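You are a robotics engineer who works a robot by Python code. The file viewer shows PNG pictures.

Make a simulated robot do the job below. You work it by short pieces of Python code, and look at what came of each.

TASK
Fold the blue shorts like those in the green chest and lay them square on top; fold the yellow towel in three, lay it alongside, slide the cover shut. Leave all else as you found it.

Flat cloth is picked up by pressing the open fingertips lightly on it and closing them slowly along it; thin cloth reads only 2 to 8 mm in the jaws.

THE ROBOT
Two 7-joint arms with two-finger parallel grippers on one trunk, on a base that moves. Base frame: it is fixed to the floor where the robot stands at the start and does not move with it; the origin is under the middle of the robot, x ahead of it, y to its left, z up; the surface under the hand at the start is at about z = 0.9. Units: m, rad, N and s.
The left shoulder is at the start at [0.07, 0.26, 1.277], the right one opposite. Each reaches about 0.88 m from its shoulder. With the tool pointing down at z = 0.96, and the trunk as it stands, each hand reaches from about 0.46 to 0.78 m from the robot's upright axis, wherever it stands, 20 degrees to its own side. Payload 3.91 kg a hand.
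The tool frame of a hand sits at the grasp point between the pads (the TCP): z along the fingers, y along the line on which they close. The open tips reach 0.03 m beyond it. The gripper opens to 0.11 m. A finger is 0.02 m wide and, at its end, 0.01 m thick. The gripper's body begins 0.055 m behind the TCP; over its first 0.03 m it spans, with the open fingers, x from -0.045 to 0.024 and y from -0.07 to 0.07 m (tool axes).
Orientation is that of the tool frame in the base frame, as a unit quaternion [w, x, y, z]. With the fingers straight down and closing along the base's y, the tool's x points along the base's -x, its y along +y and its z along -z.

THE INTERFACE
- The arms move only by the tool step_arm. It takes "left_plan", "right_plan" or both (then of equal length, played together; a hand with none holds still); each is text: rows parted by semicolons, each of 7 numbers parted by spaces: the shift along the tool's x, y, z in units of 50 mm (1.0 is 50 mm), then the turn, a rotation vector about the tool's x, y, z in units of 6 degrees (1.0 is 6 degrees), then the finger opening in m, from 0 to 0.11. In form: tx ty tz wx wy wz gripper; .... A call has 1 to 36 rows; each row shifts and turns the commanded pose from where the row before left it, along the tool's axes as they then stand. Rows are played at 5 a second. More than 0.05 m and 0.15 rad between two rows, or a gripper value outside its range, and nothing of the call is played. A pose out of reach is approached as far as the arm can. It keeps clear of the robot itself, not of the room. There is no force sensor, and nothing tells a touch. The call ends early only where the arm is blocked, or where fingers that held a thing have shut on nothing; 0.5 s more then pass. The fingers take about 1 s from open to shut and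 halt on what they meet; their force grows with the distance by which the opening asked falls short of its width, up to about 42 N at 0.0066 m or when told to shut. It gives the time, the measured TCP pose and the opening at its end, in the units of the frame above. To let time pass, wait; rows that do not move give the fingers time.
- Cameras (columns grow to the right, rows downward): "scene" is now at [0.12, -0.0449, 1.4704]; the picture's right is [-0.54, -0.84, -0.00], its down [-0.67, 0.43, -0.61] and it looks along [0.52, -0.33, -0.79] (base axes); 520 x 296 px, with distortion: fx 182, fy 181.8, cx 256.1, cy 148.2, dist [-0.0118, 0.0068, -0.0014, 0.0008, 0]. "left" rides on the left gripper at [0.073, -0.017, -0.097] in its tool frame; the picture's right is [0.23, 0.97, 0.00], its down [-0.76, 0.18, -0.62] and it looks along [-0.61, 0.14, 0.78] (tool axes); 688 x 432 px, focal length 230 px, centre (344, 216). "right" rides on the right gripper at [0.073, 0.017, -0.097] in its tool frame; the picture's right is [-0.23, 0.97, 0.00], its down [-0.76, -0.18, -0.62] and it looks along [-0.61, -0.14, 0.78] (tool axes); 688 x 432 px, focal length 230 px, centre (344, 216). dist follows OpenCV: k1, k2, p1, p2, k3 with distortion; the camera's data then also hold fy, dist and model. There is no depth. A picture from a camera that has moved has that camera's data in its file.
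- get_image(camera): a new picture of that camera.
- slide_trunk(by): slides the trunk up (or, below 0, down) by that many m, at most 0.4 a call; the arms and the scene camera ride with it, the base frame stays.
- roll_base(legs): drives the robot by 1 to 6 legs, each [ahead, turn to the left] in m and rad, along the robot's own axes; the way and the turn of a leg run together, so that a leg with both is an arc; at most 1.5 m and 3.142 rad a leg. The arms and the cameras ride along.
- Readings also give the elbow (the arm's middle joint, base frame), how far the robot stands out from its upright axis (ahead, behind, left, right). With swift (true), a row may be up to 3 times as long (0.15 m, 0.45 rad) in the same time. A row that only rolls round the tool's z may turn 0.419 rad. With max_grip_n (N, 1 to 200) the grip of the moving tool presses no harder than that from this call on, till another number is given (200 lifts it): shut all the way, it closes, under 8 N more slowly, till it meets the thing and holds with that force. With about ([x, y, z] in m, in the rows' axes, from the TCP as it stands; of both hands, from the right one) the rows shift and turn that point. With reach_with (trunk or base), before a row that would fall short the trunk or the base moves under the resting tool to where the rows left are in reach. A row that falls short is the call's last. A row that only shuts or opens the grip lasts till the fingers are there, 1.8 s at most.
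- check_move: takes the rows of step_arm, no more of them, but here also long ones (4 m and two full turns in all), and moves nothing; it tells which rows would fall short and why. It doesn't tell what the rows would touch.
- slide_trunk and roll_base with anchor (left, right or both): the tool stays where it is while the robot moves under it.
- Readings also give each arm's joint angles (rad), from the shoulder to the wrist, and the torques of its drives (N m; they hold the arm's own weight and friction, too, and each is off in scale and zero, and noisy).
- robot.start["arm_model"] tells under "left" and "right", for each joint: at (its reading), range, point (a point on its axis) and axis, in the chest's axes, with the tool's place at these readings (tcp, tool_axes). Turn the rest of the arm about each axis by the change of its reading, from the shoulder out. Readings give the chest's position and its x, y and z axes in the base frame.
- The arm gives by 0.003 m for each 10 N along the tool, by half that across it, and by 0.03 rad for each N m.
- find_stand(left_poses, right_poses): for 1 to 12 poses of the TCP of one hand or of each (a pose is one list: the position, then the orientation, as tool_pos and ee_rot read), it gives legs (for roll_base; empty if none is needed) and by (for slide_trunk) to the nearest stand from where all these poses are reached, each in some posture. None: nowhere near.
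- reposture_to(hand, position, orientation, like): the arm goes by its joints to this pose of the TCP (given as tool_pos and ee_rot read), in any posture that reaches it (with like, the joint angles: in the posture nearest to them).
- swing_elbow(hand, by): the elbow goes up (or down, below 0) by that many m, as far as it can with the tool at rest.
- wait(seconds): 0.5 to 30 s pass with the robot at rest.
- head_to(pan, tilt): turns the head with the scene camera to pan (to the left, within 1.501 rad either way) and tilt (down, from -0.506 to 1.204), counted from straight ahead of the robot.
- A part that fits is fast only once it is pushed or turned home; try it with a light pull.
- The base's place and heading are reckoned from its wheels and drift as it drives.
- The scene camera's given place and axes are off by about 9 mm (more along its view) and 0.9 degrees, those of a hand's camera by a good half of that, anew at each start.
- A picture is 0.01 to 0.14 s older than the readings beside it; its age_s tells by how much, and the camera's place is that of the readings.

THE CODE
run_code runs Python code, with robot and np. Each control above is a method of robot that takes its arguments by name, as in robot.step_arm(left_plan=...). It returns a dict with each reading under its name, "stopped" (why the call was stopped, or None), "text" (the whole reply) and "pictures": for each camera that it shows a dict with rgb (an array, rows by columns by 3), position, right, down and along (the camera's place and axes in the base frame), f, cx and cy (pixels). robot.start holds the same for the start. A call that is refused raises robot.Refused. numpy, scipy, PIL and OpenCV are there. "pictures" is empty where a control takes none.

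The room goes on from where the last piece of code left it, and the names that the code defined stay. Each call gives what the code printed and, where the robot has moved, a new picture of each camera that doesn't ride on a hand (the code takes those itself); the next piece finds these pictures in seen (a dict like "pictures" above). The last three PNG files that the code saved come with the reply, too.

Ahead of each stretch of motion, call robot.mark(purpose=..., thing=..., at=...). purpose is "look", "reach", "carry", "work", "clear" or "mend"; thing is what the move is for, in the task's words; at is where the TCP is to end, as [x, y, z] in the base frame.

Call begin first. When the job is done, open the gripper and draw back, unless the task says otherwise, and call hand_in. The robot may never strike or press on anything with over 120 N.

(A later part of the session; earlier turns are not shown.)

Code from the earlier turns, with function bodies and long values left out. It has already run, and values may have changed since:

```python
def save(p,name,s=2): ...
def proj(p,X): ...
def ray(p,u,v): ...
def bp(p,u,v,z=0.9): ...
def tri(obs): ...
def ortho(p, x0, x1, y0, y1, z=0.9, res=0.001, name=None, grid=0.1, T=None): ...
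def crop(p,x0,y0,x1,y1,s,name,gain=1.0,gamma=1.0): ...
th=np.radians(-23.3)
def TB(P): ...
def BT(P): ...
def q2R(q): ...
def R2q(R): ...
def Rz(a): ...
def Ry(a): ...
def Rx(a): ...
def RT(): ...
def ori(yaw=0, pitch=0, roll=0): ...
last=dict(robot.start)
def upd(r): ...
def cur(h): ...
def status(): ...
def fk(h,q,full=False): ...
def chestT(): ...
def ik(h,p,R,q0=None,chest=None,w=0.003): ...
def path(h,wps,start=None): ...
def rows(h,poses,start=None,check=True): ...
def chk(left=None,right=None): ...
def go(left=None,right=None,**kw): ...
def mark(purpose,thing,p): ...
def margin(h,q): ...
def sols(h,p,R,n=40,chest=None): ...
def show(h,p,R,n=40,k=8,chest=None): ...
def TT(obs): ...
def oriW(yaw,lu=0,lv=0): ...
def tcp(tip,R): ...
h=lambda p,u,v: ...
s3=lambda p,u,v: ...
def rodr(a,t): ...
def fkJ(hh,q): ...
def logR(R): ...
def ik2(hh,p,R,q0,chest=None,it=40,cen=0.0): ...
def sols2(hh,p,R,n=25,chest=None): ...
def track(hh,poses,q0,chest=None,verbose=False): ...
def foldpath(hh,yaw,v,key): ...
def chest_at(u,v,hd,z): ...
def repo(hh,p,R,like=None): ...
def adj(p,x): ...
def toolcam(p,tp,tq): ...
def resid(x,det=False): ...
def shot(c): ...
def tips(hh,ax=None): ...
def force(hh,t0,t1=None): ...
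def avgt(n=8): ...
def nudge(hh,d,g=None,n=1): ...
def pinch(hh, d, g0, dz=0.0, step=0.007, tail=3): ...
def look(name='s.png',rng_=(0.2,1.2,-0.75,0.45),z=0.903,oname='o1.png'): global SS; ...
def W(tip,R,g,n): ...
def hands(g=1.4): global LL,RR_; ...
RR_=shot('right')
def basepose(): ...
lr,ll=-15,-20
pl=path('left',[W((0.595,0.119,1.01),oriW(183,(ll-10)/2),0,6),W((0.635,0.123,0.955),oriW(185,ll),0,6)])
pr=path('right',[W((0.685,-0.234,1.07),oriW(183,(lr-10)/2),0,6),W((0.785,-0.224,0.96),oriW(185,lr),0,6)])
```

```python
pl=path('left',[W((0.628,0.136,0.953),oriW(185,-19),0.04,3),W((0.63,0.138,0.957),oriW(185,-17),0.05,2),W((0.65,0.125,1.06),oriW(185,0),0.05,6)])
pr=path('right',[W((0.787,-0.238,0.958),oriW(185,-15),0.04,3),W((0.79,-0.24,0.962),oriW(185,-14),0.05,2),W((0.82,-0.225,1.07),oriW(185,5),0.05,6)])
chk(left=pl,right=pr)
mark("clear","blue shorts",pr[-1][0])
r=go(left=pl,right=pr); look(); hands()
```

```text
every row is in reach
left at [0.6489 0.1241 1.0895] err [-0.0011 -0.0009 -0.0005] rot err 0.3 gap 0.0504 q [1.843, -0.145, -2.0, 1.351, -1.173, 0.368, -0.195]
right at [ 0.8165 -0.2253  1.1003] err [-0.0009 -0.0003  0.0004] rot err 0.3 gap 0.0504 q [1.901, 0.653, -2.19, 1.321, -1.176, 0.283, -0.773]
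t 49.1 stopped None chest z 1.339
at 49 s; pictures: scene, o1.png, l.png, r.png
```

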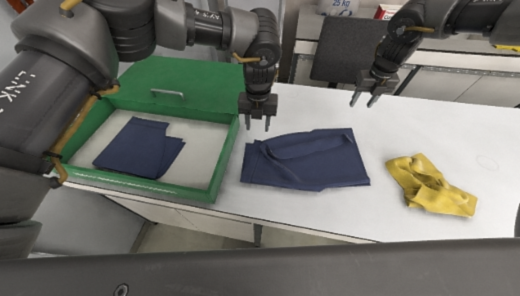

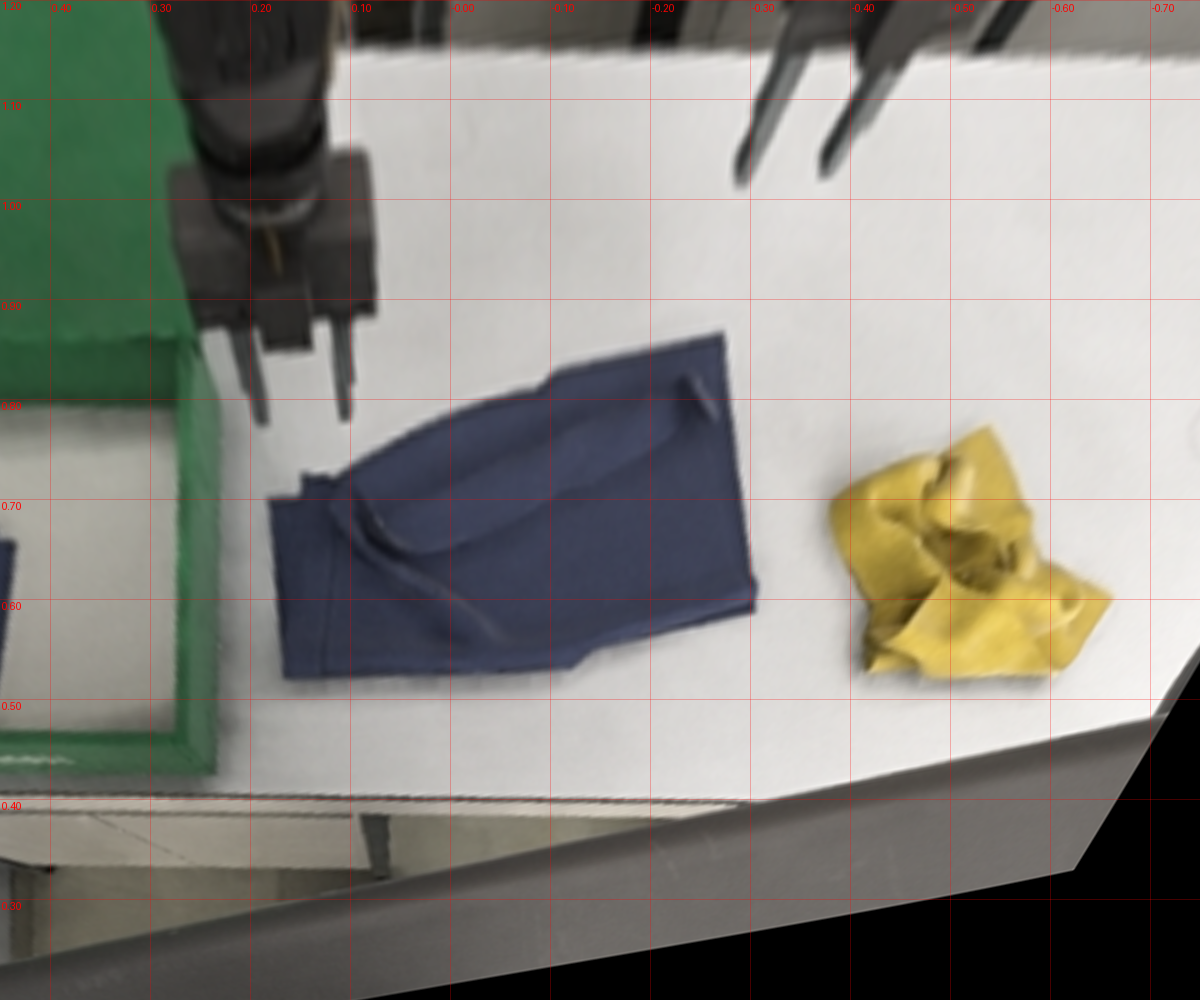

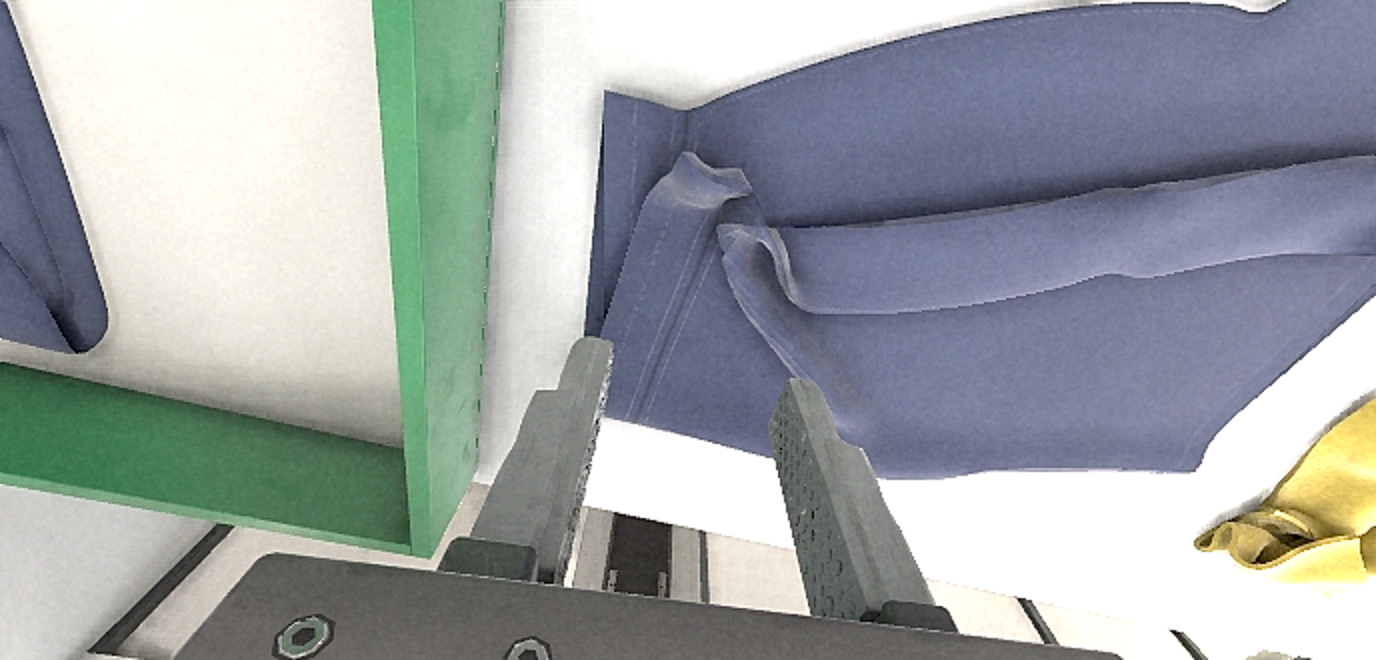

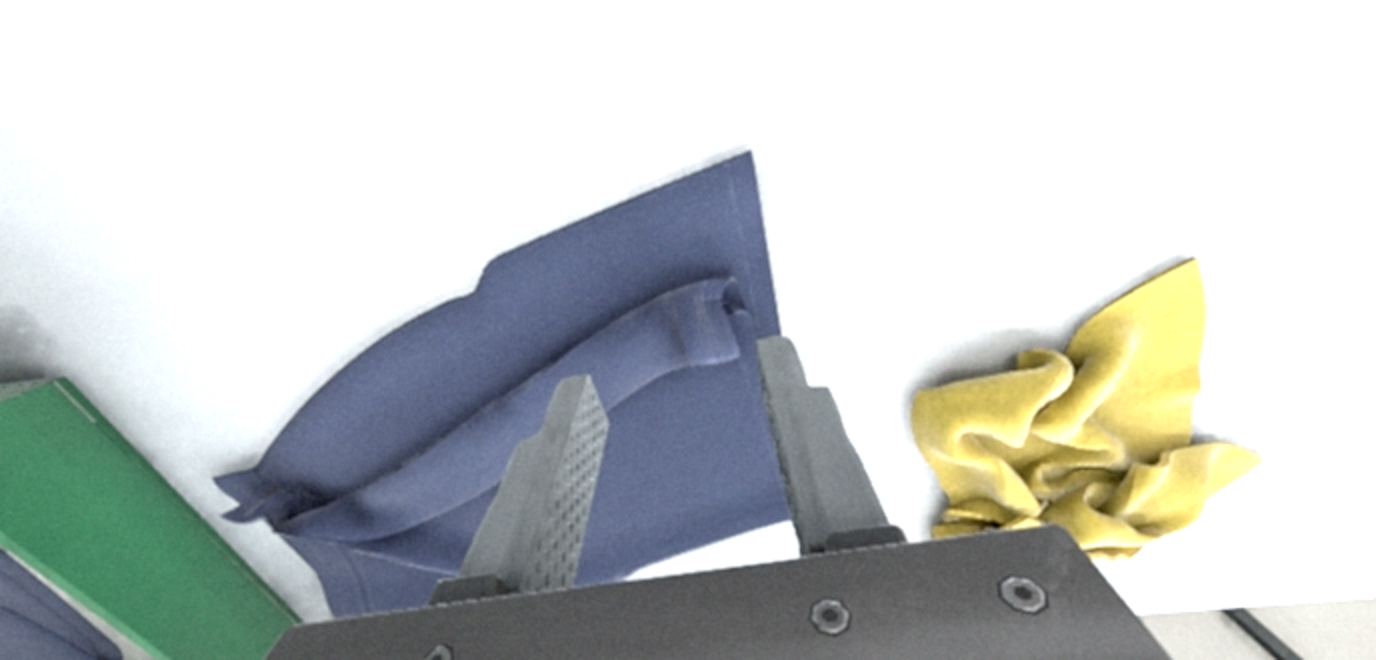

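```python
def bright(p,g=1.5,gm=0.8):
    q=dict(p); q['rgb']=(np.clip((p['rgb']/255.*g)**gm,0,1)*255).astype(np.uint8); return q
_=ortho(bright(LL),0.48,0.90,-0.34,0.24,z=0.912,res=0.00045,name='o1.png',T=TB,grid=0.05)
_=ortho(bright(RR_,1.8),0.48,0.90,-0.34,0.24,z=0.912,res=0.00045,name='o2.png',T=TB,grid=0.05)
crop(LL,270,30,450,200,7,'c1.png',1.6,0.8)
print('flap notch',TT([h(LL,1112,273),h(RR_,588,425)]))
print('far notch',TT([h(LL,1272,11),h(RR_,475,292)]))
print('far waist',TT([h(LL,605,91),h(RR_,214,478)]))
print('up waist',TT([h(LL,688,152),h(RR_,222,516)]))
```

```text
flap notch (array([ 0.7049, -0.1308,  0.889 ]), [array([-0.2,  1.2]), array([-0.4, -0.8])])
far notch (array([ 0.818 , -0.0882,  0.8985]), [array([ 0.1, -0.2]), array([0.1, 0.1])])
far waist (array([0.7   , 0.1862, 0.8998]), [array([-0.3, -1.9]), array([0.9, 0.6])])
up waist (array([0.6937, 0.1419, 0.9446]), [array([-0.1, -1.7]), array([0.7, 0.6])])
at 49 s; pictures: o1.png, o2.png, c1.png
```

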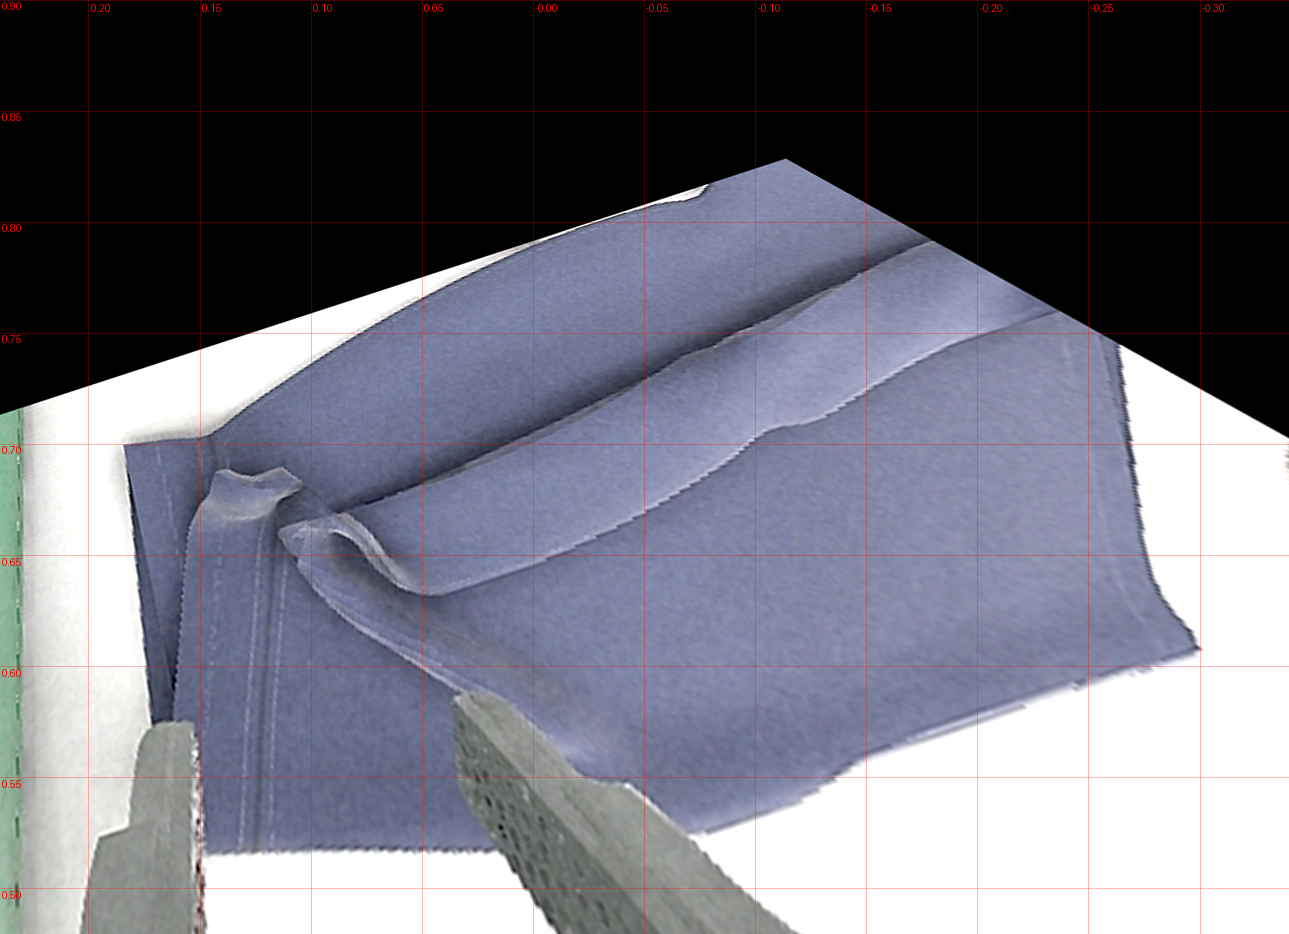

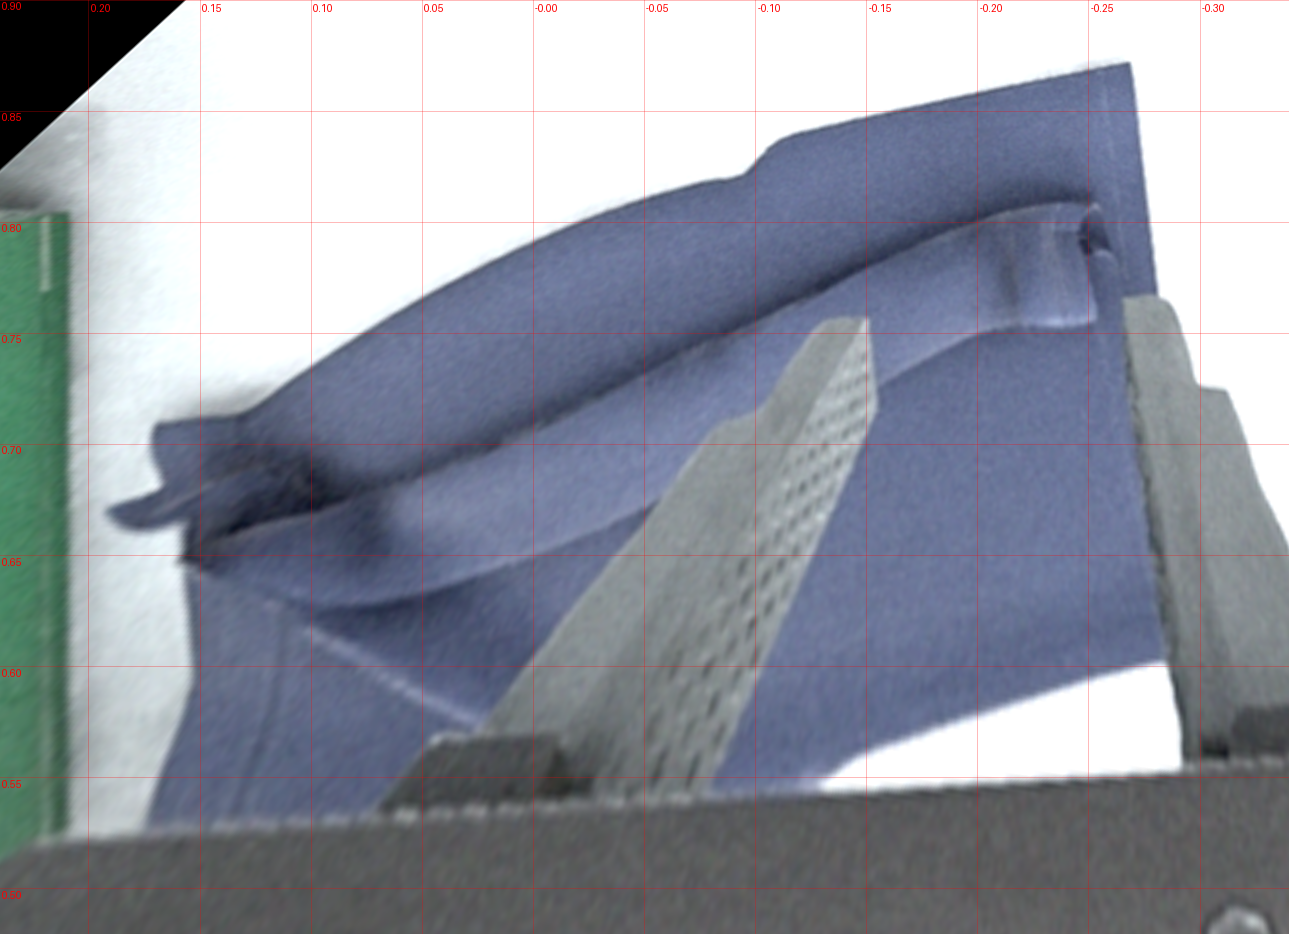

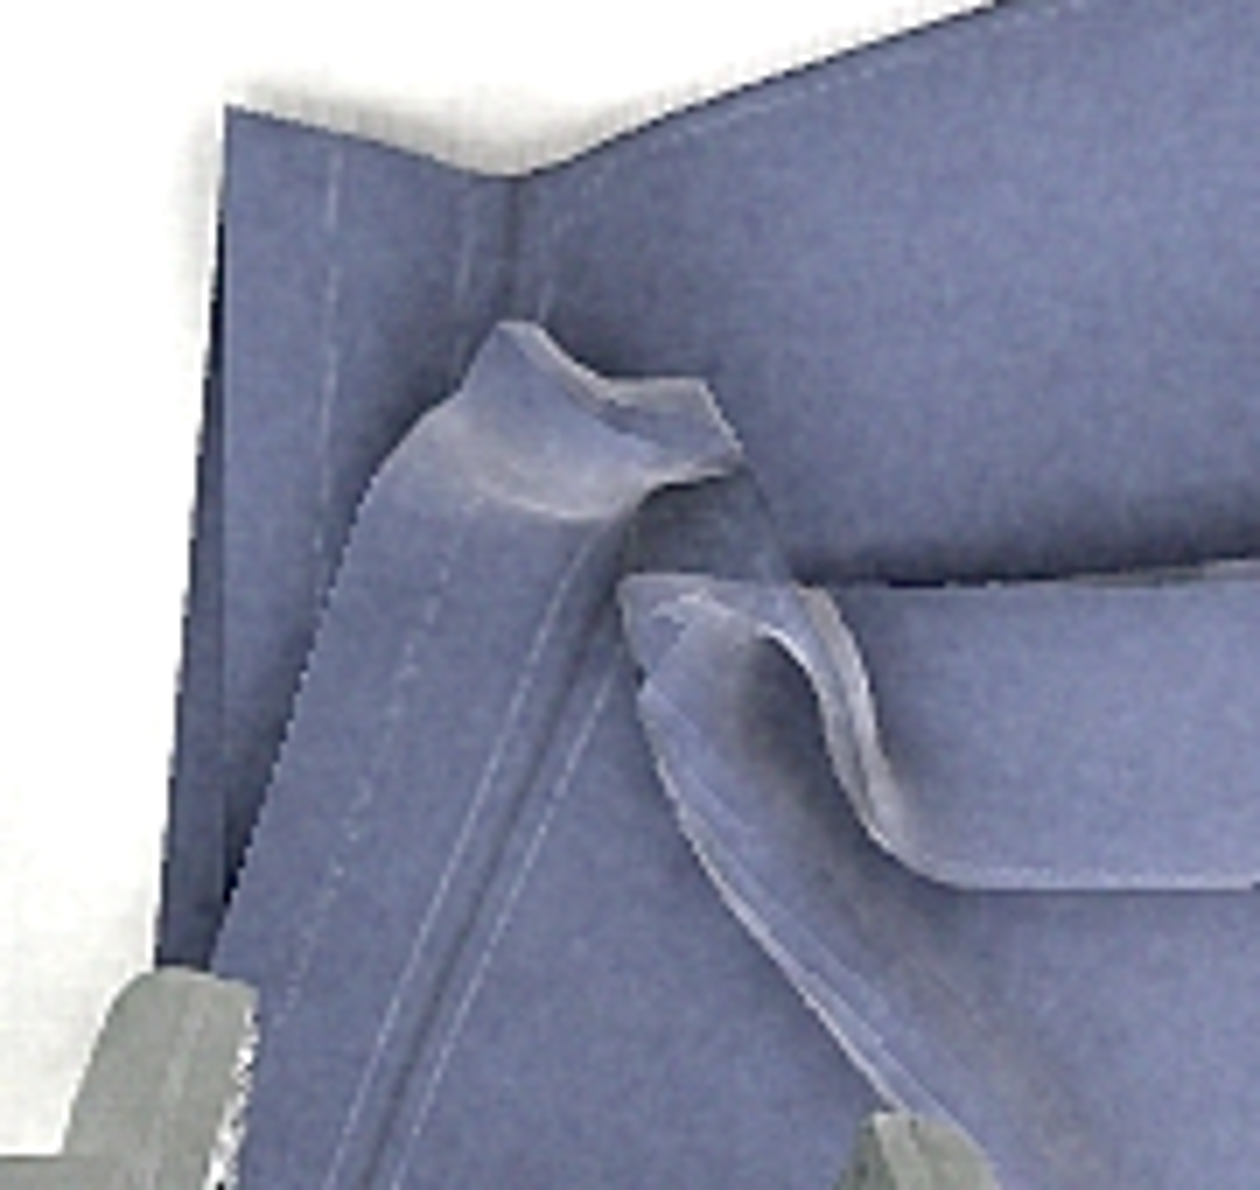

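```python
Rs=oriW(202,0); n=np.array([np.cos(np.radians(22)),np.sin(np.radians(22)),0]); a=np.array([0.710,-0.173,0.9100])
pr=path('right',[W(a+[0.02,-0.01,0.06],oriW(198,0),0.11,5),W(a+[0,0,0.008],Rs,0.11,3),W(a,Rs,0.11,2),W(a+n*0.075,Rs,0.11,7),W(a+n*0.12+[0,0,0.004],Rs,0.11,4),W(a+n*0.125+[0,0,0.07],Rs,0.11,4)])
chk(right=pr)
mark("mend","blue shorts, the turned-back outer edge",pr[-5][0])
r=go(right=pr); look(); hands()
```

```text
every row is in reach
right at [ 0.826  -0.1255  1.0109] err [0.0001 0.0007 0.0009] rot err 0.2 gap 0.1098 q [1.676, 0.379, -2.185, 1.037, -1.108, 0.365, -1.016]
t 55.1 stopped None chest z 1.339
at 55 s; pictures: scene, o1.png, l.png, r.png
```

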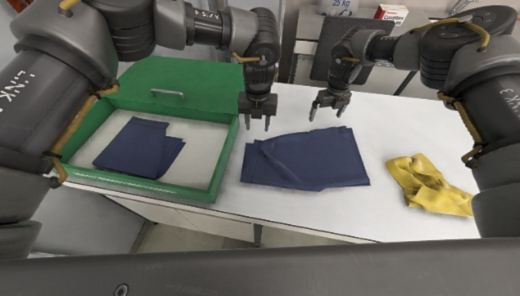

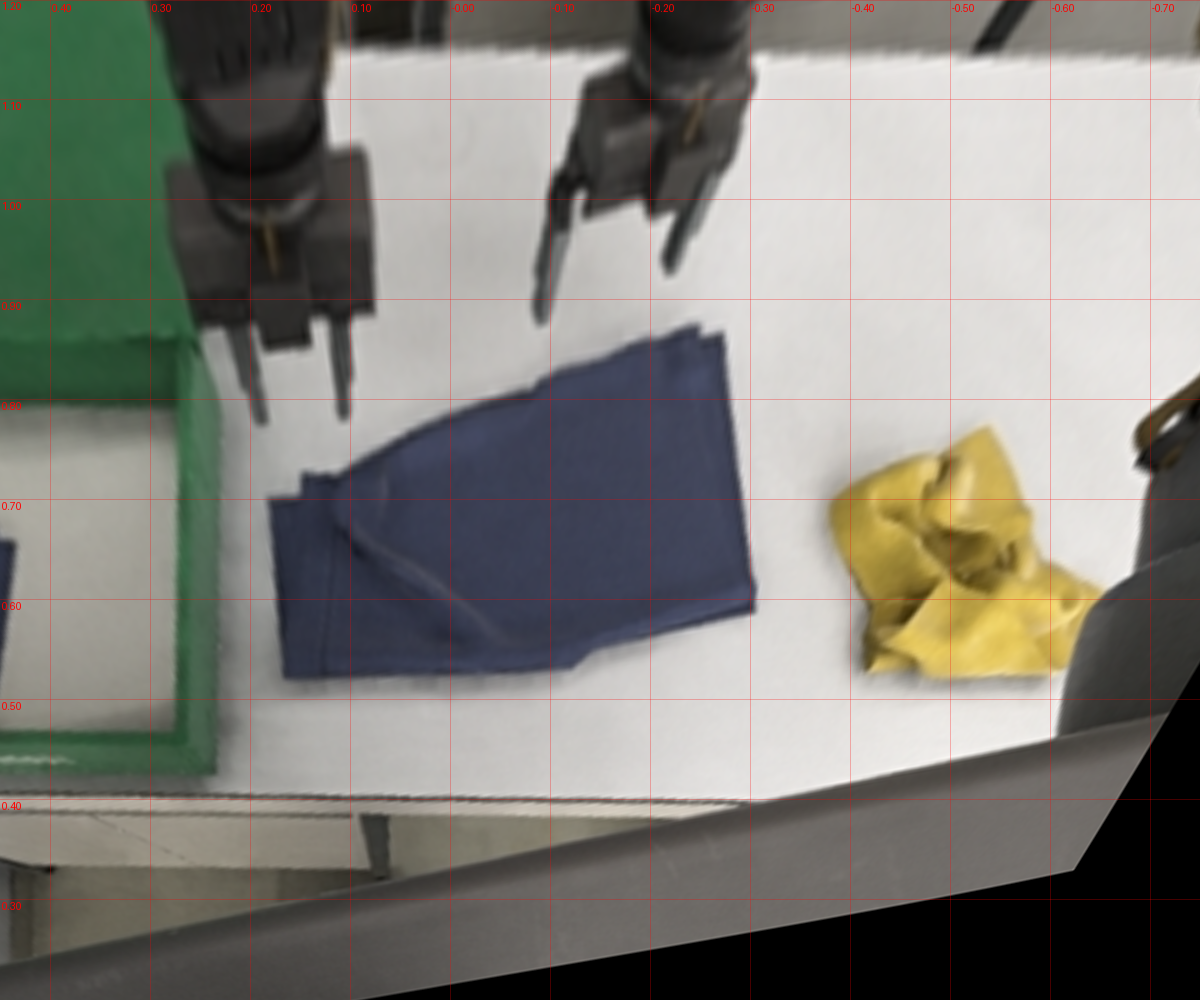

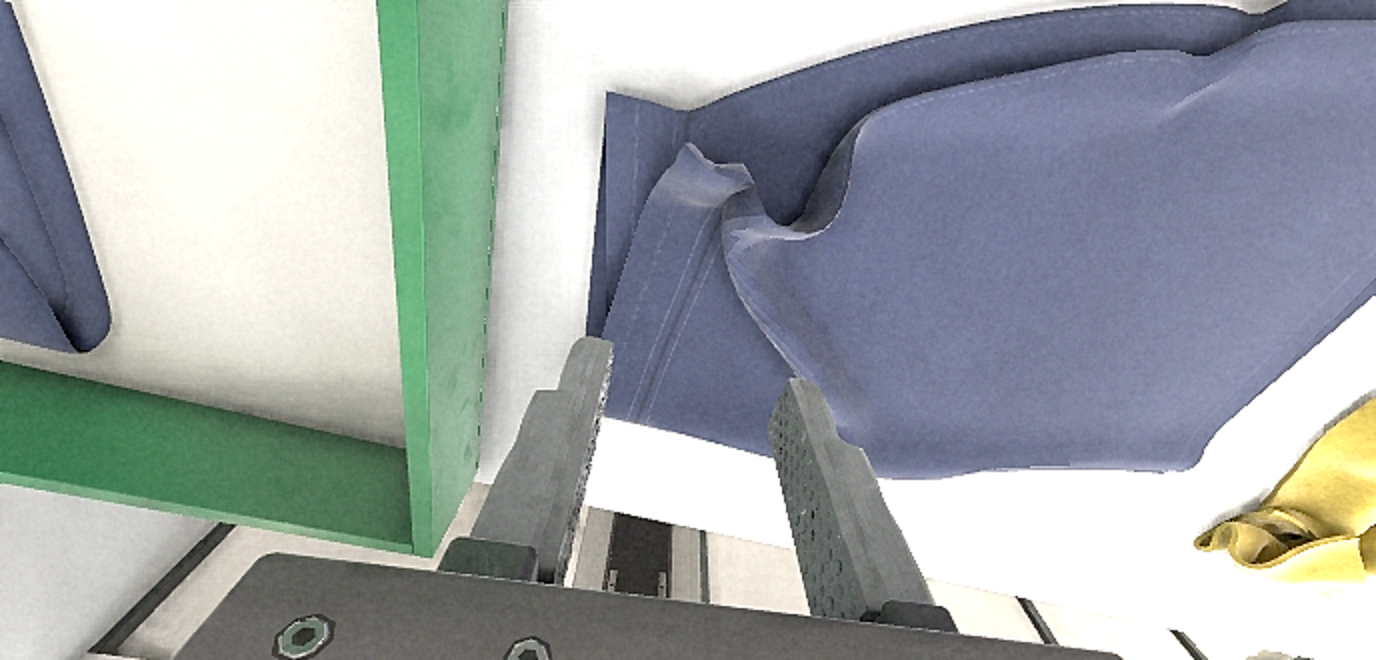

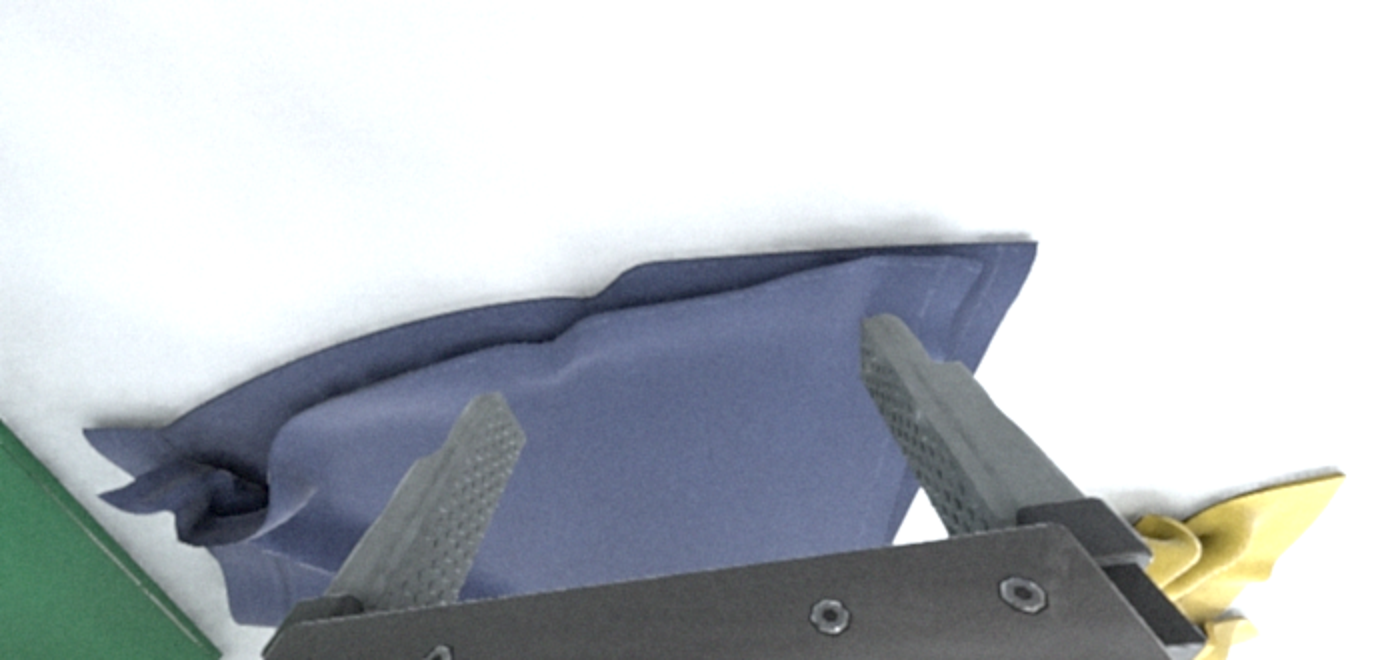

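```python
Rs=oriW(100,0)
pl=path('left',[W((0.635,0.128,0.95),oriW(108,0),0.016,10),W((0.632,0.130,0.9085),Rs,0.016,4),W((0.628,0.160,0.9085),Rs,0.016,4),W((0.645,0.166,0.9105),Rs,0.016,2),W((0.715,0.172,0.9105),oriW(100,4),0.016,6),W((0.722,0.16,1.0),oriW(100,6),0.016,4)])
chk(left=pl)
```

```text
every row is in reach
at 55 s; pictures: scene
```

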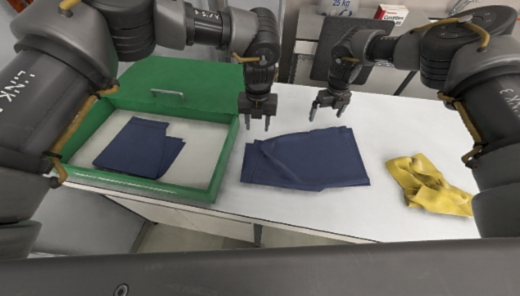

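```python
mark("mend","blue shorts, the rucked waist corner",pl[-5][0])
r=go(left=pl[:18]); look(); hands()
```

```text
left at [0.6286 0.1594 0.9377] err [ 0.0006 -0.0006 -0.0008] rot err 0.3 gap 0.0156 q [1.588, -0.099, -2.173, 1.353, -0.983, 0.14, -1.696]
t 59.7 stopped None chest z 1.3388
at 60 s; pictures: scene, o1.png, l.png, r.png
```

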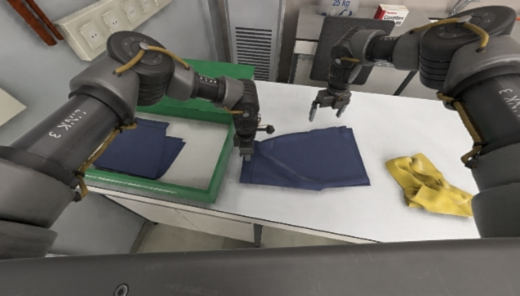

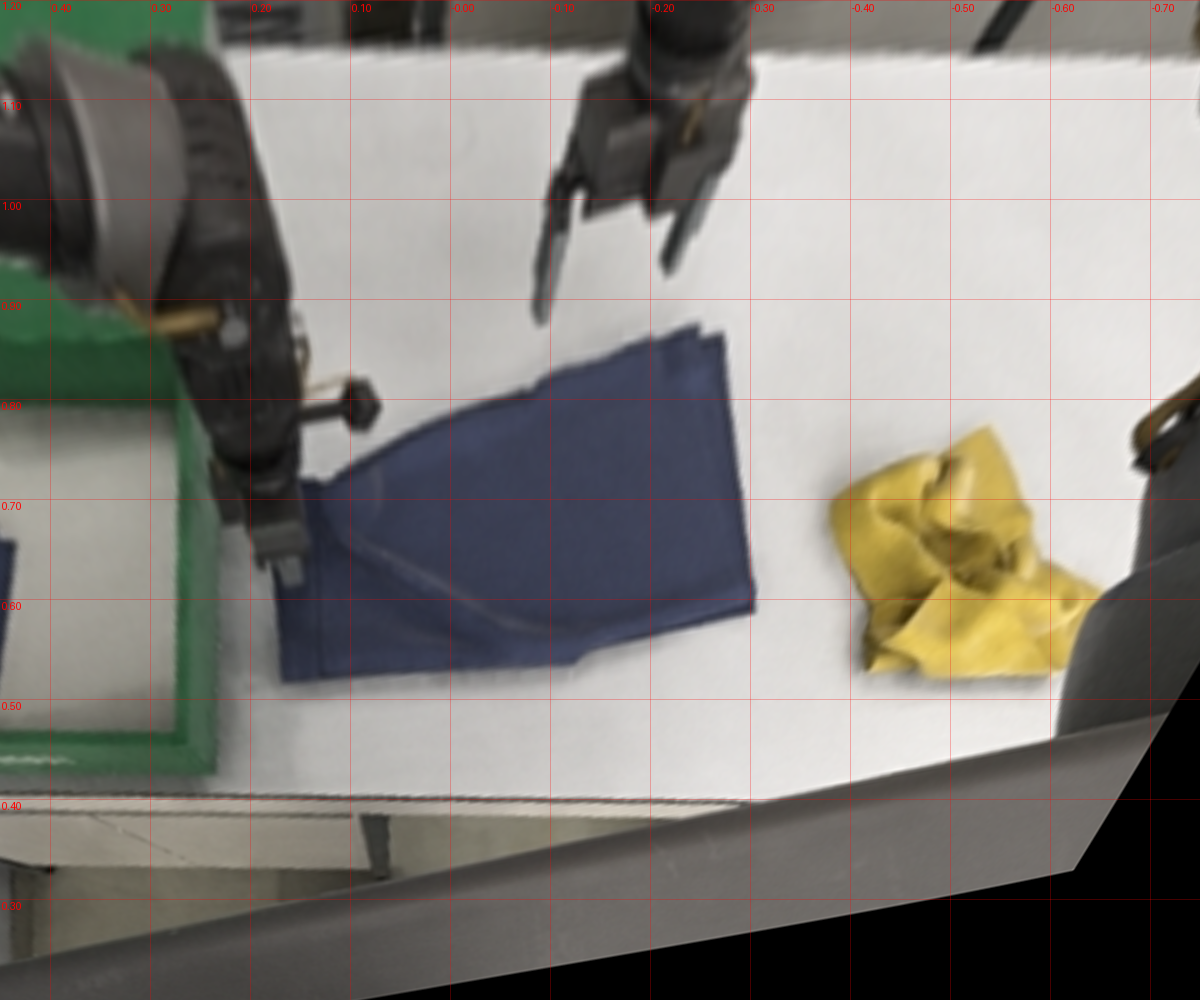

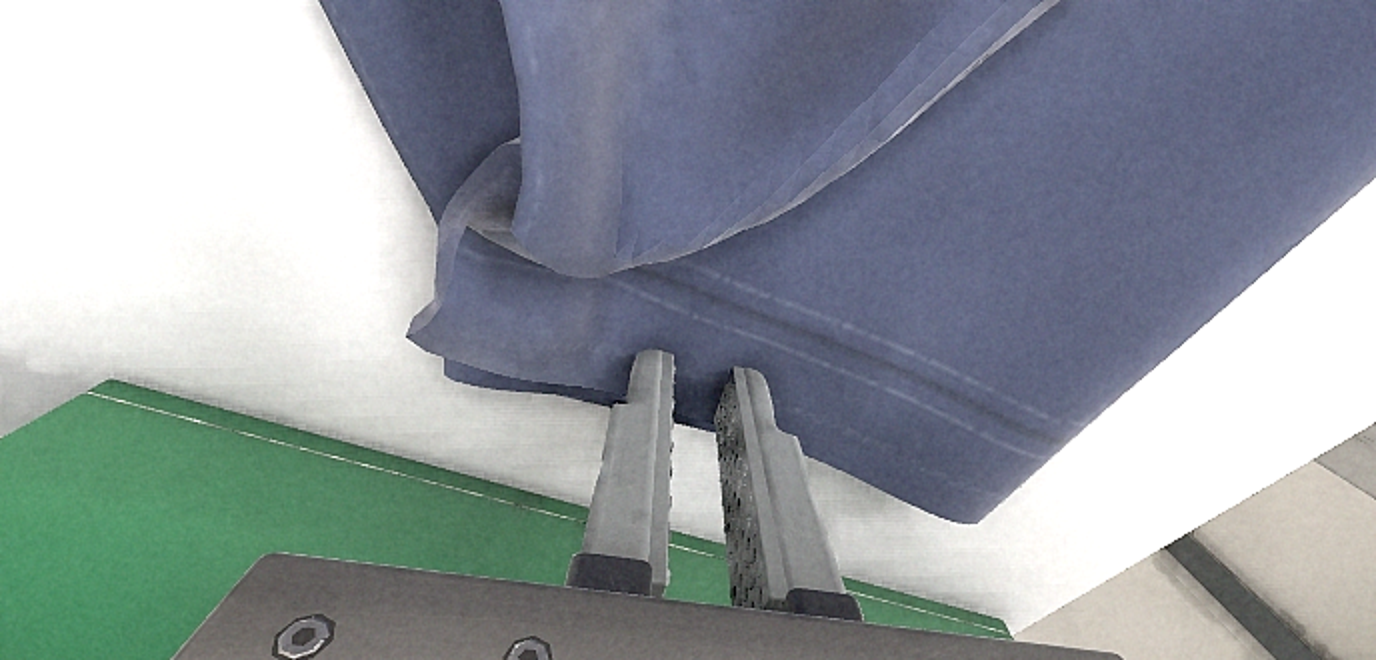

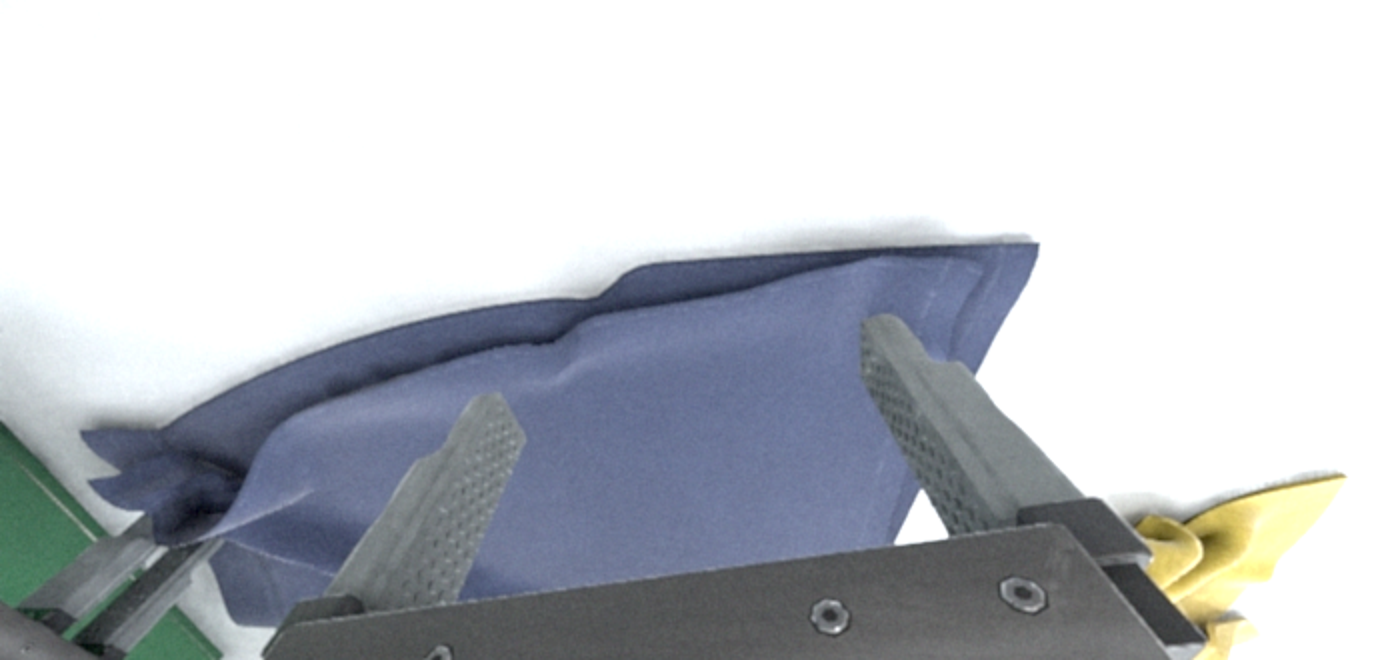

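```python
pl=path('left',[W((0.645,0.164,0.9100),Rs,0.016,2),W((0.712,0.176,0.9100),oriW(100,4),0.016,6),W((0.715,0.17,0.96),oriW(100,5),0.016,3),W((0.68,0.15,1.03),oriW(105,0),0.016,3)])
chk(left=pl)
r=go(left=pl); look(); hands()
_=ortho(bright(RR_,1.8),0.48,0.90,-0.34,0.24,z=0.91,res=0.00045,name='r.png',T=TB,grid=0.05)
```

```text
every row is in reach
left at [0.6802 0.1514 1.0609] err [0.0002 0.0014 0.0009] rot err 0.5 gap 0.0156 q [1.765, -0.129, -2.03, 1.199, -1.173, 0.353, -1.749]
t 63.0 stopped None chest z 1.3374
at 63 s; pictures: scene, o1.png, l.png, r.png
```

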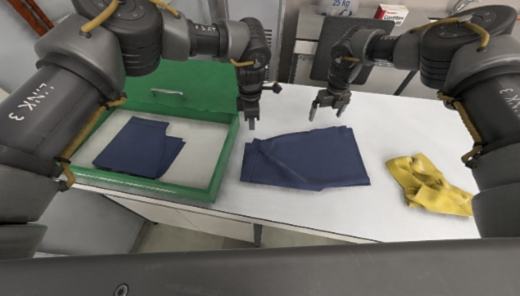

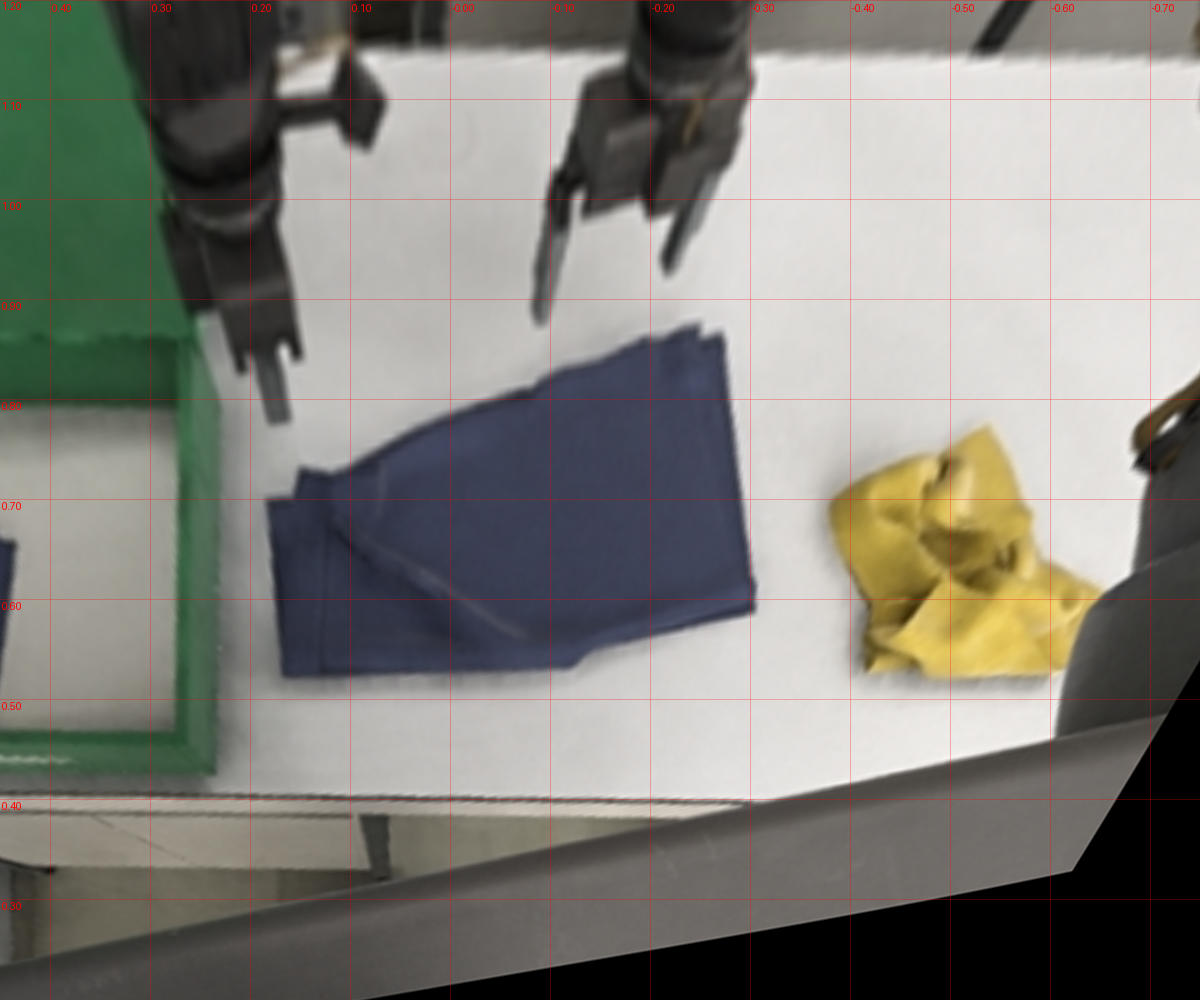

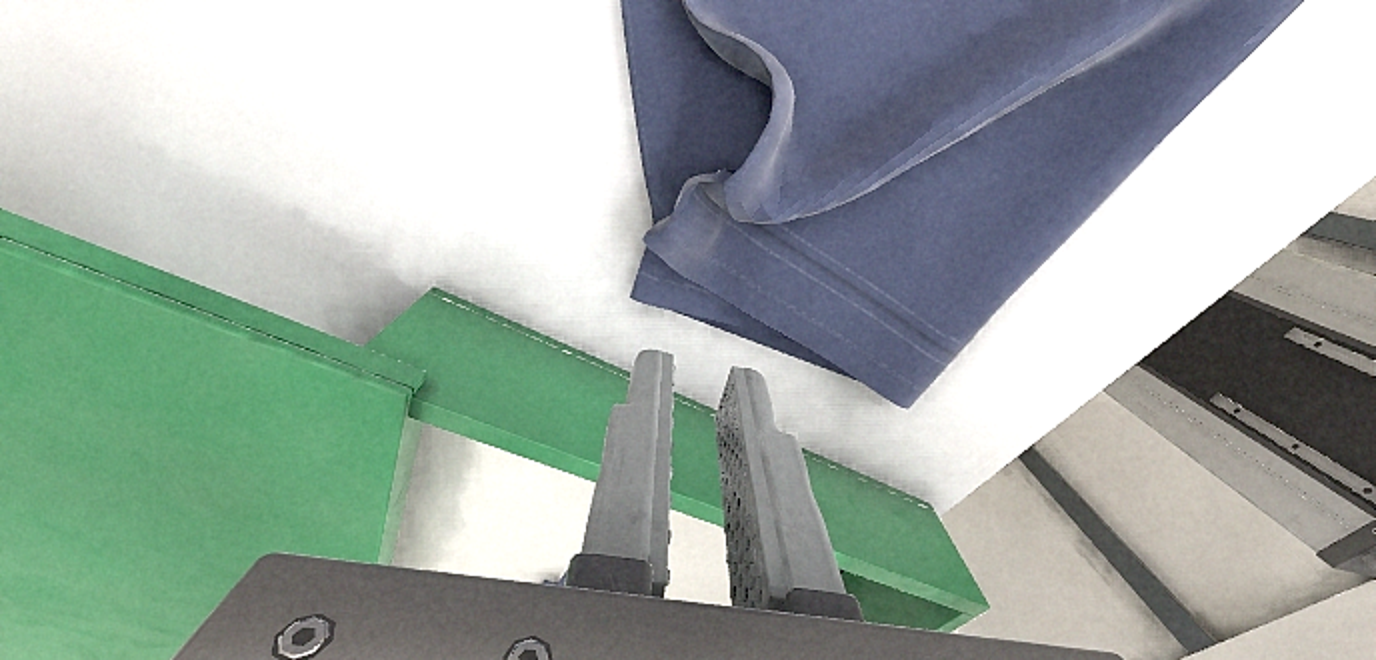

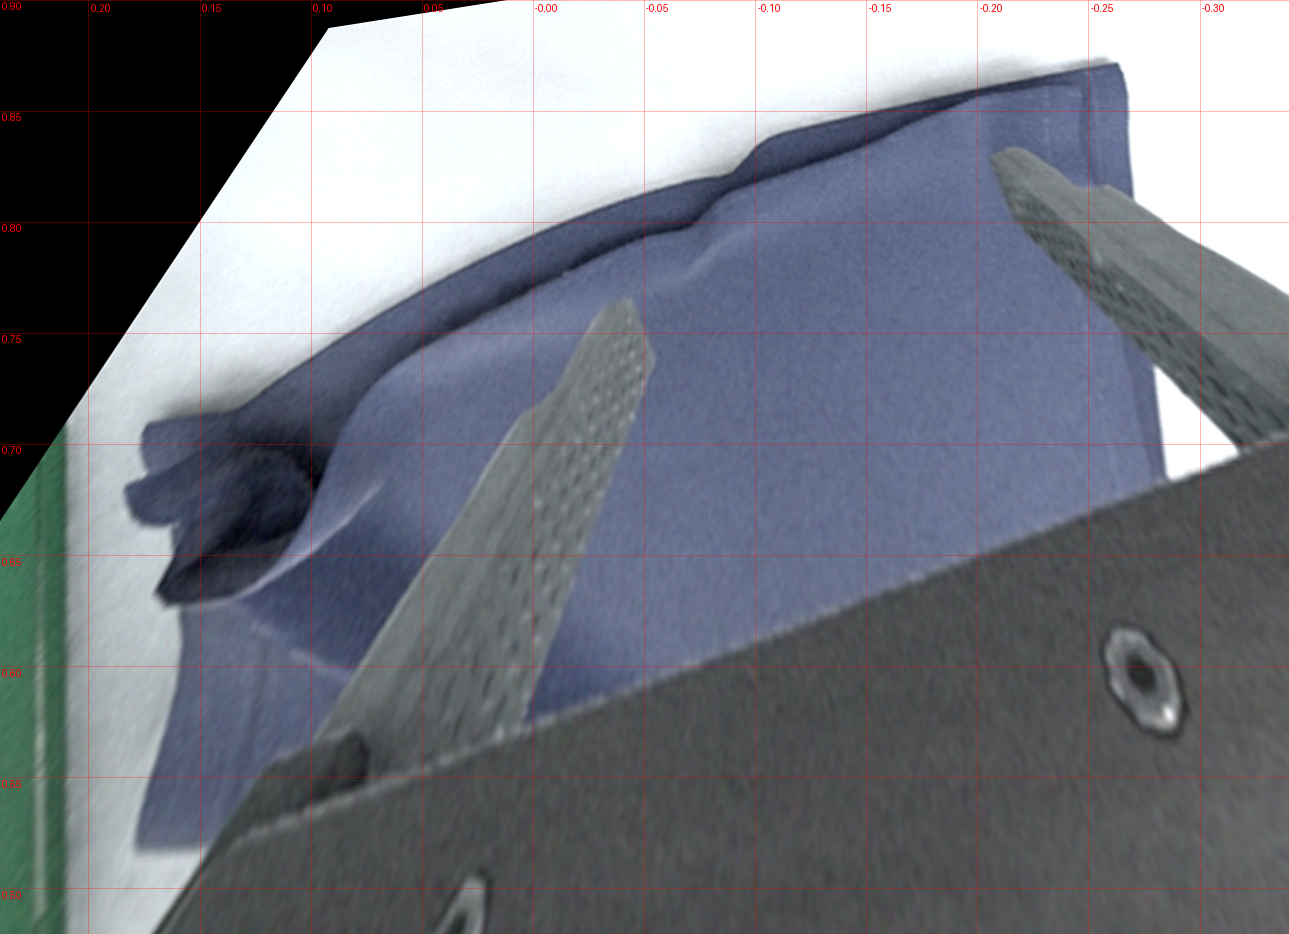

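```python
print(basepose(),last['chest position'])
C=np.array([0.548,-0.109,0.905]); O=np.array([0.808,-0.079,0.903])
for dz in (0,-0.08):
  for hd in (12.8,5,0):
    ch=chest_at(0.124,0.037,hd,1.337+dz)
    for lu,lv in((0,0),(15,0)):
        Rl=oriW(186,lu,lv); q,e,er,el=ik2('left',tcp(C,Rl),Rl,last['left_joint angles'],ch,it=80,cen=0.1); print(dz,hd,'L',lu,q.round(2),'%.3f %.2f'%(e,er),el.round(2))
    for lu in (-10,0):
        Rr=oriW(186,lu); q,e,er,el=ik2('right',tcp(O,Rr),Rr,last['right_joint angles'],ch,it=80,cen=0.1); print(dz,hd,'R',lu,q.round(2),'%.3f %.2f'%(e,er),el.round(2))
Rl=oriW(186,0)
for q,el in sols2('left',tcp(C,Rl),Rl,40): print(q.round(2),el.round(2))
print(robot.find_stand(left_poses=[list(TB(tcp(C,Rl)))+R2q(RT()@Rl)],right_poses=[list(TB(tcp(O,Rl)))+R2q(RT()@Rl)])['text'])
```

```text
(np.float64(0.1238), np.float64(0.0369), np.float64(12.76)) [0.1278, -0.0158, 1.3374]
0 12.8 L 0 [ 1.06 -0.36 -1.42  1.19 -1.43 -0.56 -0.28] 0.039 0.23 [0.46 0.21 1.17]
0 12.8 L 15 [ 0.96 -0.36 -1.43  1.31 -1.43 -0.9  -0.27] 0.032 0.20 [0.45 0.21 1.14]
0 12.8 R -10 [ 1.45  0.07 -2.44  0.48 -1.1   0.8  -0.86] 0.000 0.00 [ 0.61 -0.12  1.27]
0 12.8 R 0 [ 1.51  0.29 -2.11  0.95 -1.07  0.26 -0.71] 0.000 0.00 [ 0.63 -0.2   1.3 ]
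0 5 L 0 [ 1.19 -0.36 -1.56  1.14 -1.43 -0.38 -0.11] 0.017 0.12 [0.5  0.17 1.21]
0 5 L 15 [ 1.16 -0.36 -1.62  1.29 -1.43 -0.65  0.03] 0.013 0.11 [0.5  0.17 1.2 ]
0 5 R -10 [ 1.36 -0.17 -2.53  0.18 -1.14  0.99 -0.94] 0.031 0.09 [ 0.56 -0.1   1.24]
0 5 R 0 [ 1.46 -0.02 -2.25  0.56 -1.07  0.49 -0.85] 0.000 0.00 [ 0.59 -0.15  1.28]
0 0 L 0 [ 1.27 -0.36 -1.66  1.11 -1.43 -0.26 -0.  ] 0.005 0.04 [0.52 0.13 1.23]
0 0 L 15 [ 1.26 -0.36 -1.74  1.32 -1.43 -0.52  0.21] 0.005 0.05 [0.52 0.14 1.23]
0 0 R -10 [ 1.34 -0.27 -2.53  0.12 -1.14  1.01 -0.95] 0.050 0.15 [ 0.54 -0.1   1.23]
0 0 R 0 [ 1.45 -0.18 -2.53  0.46 -0.89  0.72 -0.69] 0.005 0.02 [ 0.56 -0.14  1.27]
-0.08 12.8 L 0 [ 1.33 -0.36 -1.5   1.34 -1.43 -0.27 -0.05] 0.039 0.24 [0.5  0.22 1.18]
-0.08 12.8 L 15 [ 1.29 -0.36 -1.53  1.48 -1.43 -0.53  0.03] 0.034 0.24 [0.49 0.22 1.16]
-0.08 12.8 R -10 [ 1.62  0.15 -2.3   0.7  -1.24  0.7  -0.88] 0.000 0.00 [ 0.63 -0.15  1.26]
-0.08 12.8 R 0 [ 1.66  0.34 -2.09  1.1  -1.16  0.3  -0.66] 0.000 0.00 [ 0.63 -0.22  1.28]
-0.08 5 L 0 [ 1.44 -0.36 -1.61  1.29 -1.43 -0.12  0.09] 0.017 0.11 [0.52 0.17 1.21]
-0.08 5 L 15 [ 1.44 -0.36 -1.66  1.48 -1.43 -0.37  0.25] 0.017 0.13 [0.52 0.17 1.21]
-0.08 5 R -10 [ 1.51 -0.17 -2.53  0.25 -1.31  1.01 -1.05] 0.019 0.05 [ 0.58 -0.1   1.21]
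-0.08 5 R 0 [ 1.63  0.06 -2.17  0.78 -1.17  0.45 -0.79] 0.000 0.00 [ 0.59 -0.18  1.26]
-0.08 0 L 0 [ 1.5  -0.36 -1.7   1.28 -1.43 -0.03  0.17] 0.004 0.03 [0.54 0.13 1.23]
-0.08 0 L 15 [ 1.52 -0.36 -1.75  1.5  -1.43 -0.29  0.39] 0.007 0.06 [0.54 0.14 1.23]
-0.08 0 R -10 [ 1.66 -0.13 -2.53  0.7  -0.84  0.95 -0.55] 0.040 0.12 [ 0.57 -0.16  1.27]
-0.08 0 R 0 [ 1.58 -0.17 -2.39  0.49 -1.11  0.71 -0.85] 0.000 0.00 [ 0.56 -0.14  1.24]
legs: [[0.0, -1.571], [0.225, 0.0], [0.0, 1.833]]
by: -0.1
at 63 s; pictures: scene
```

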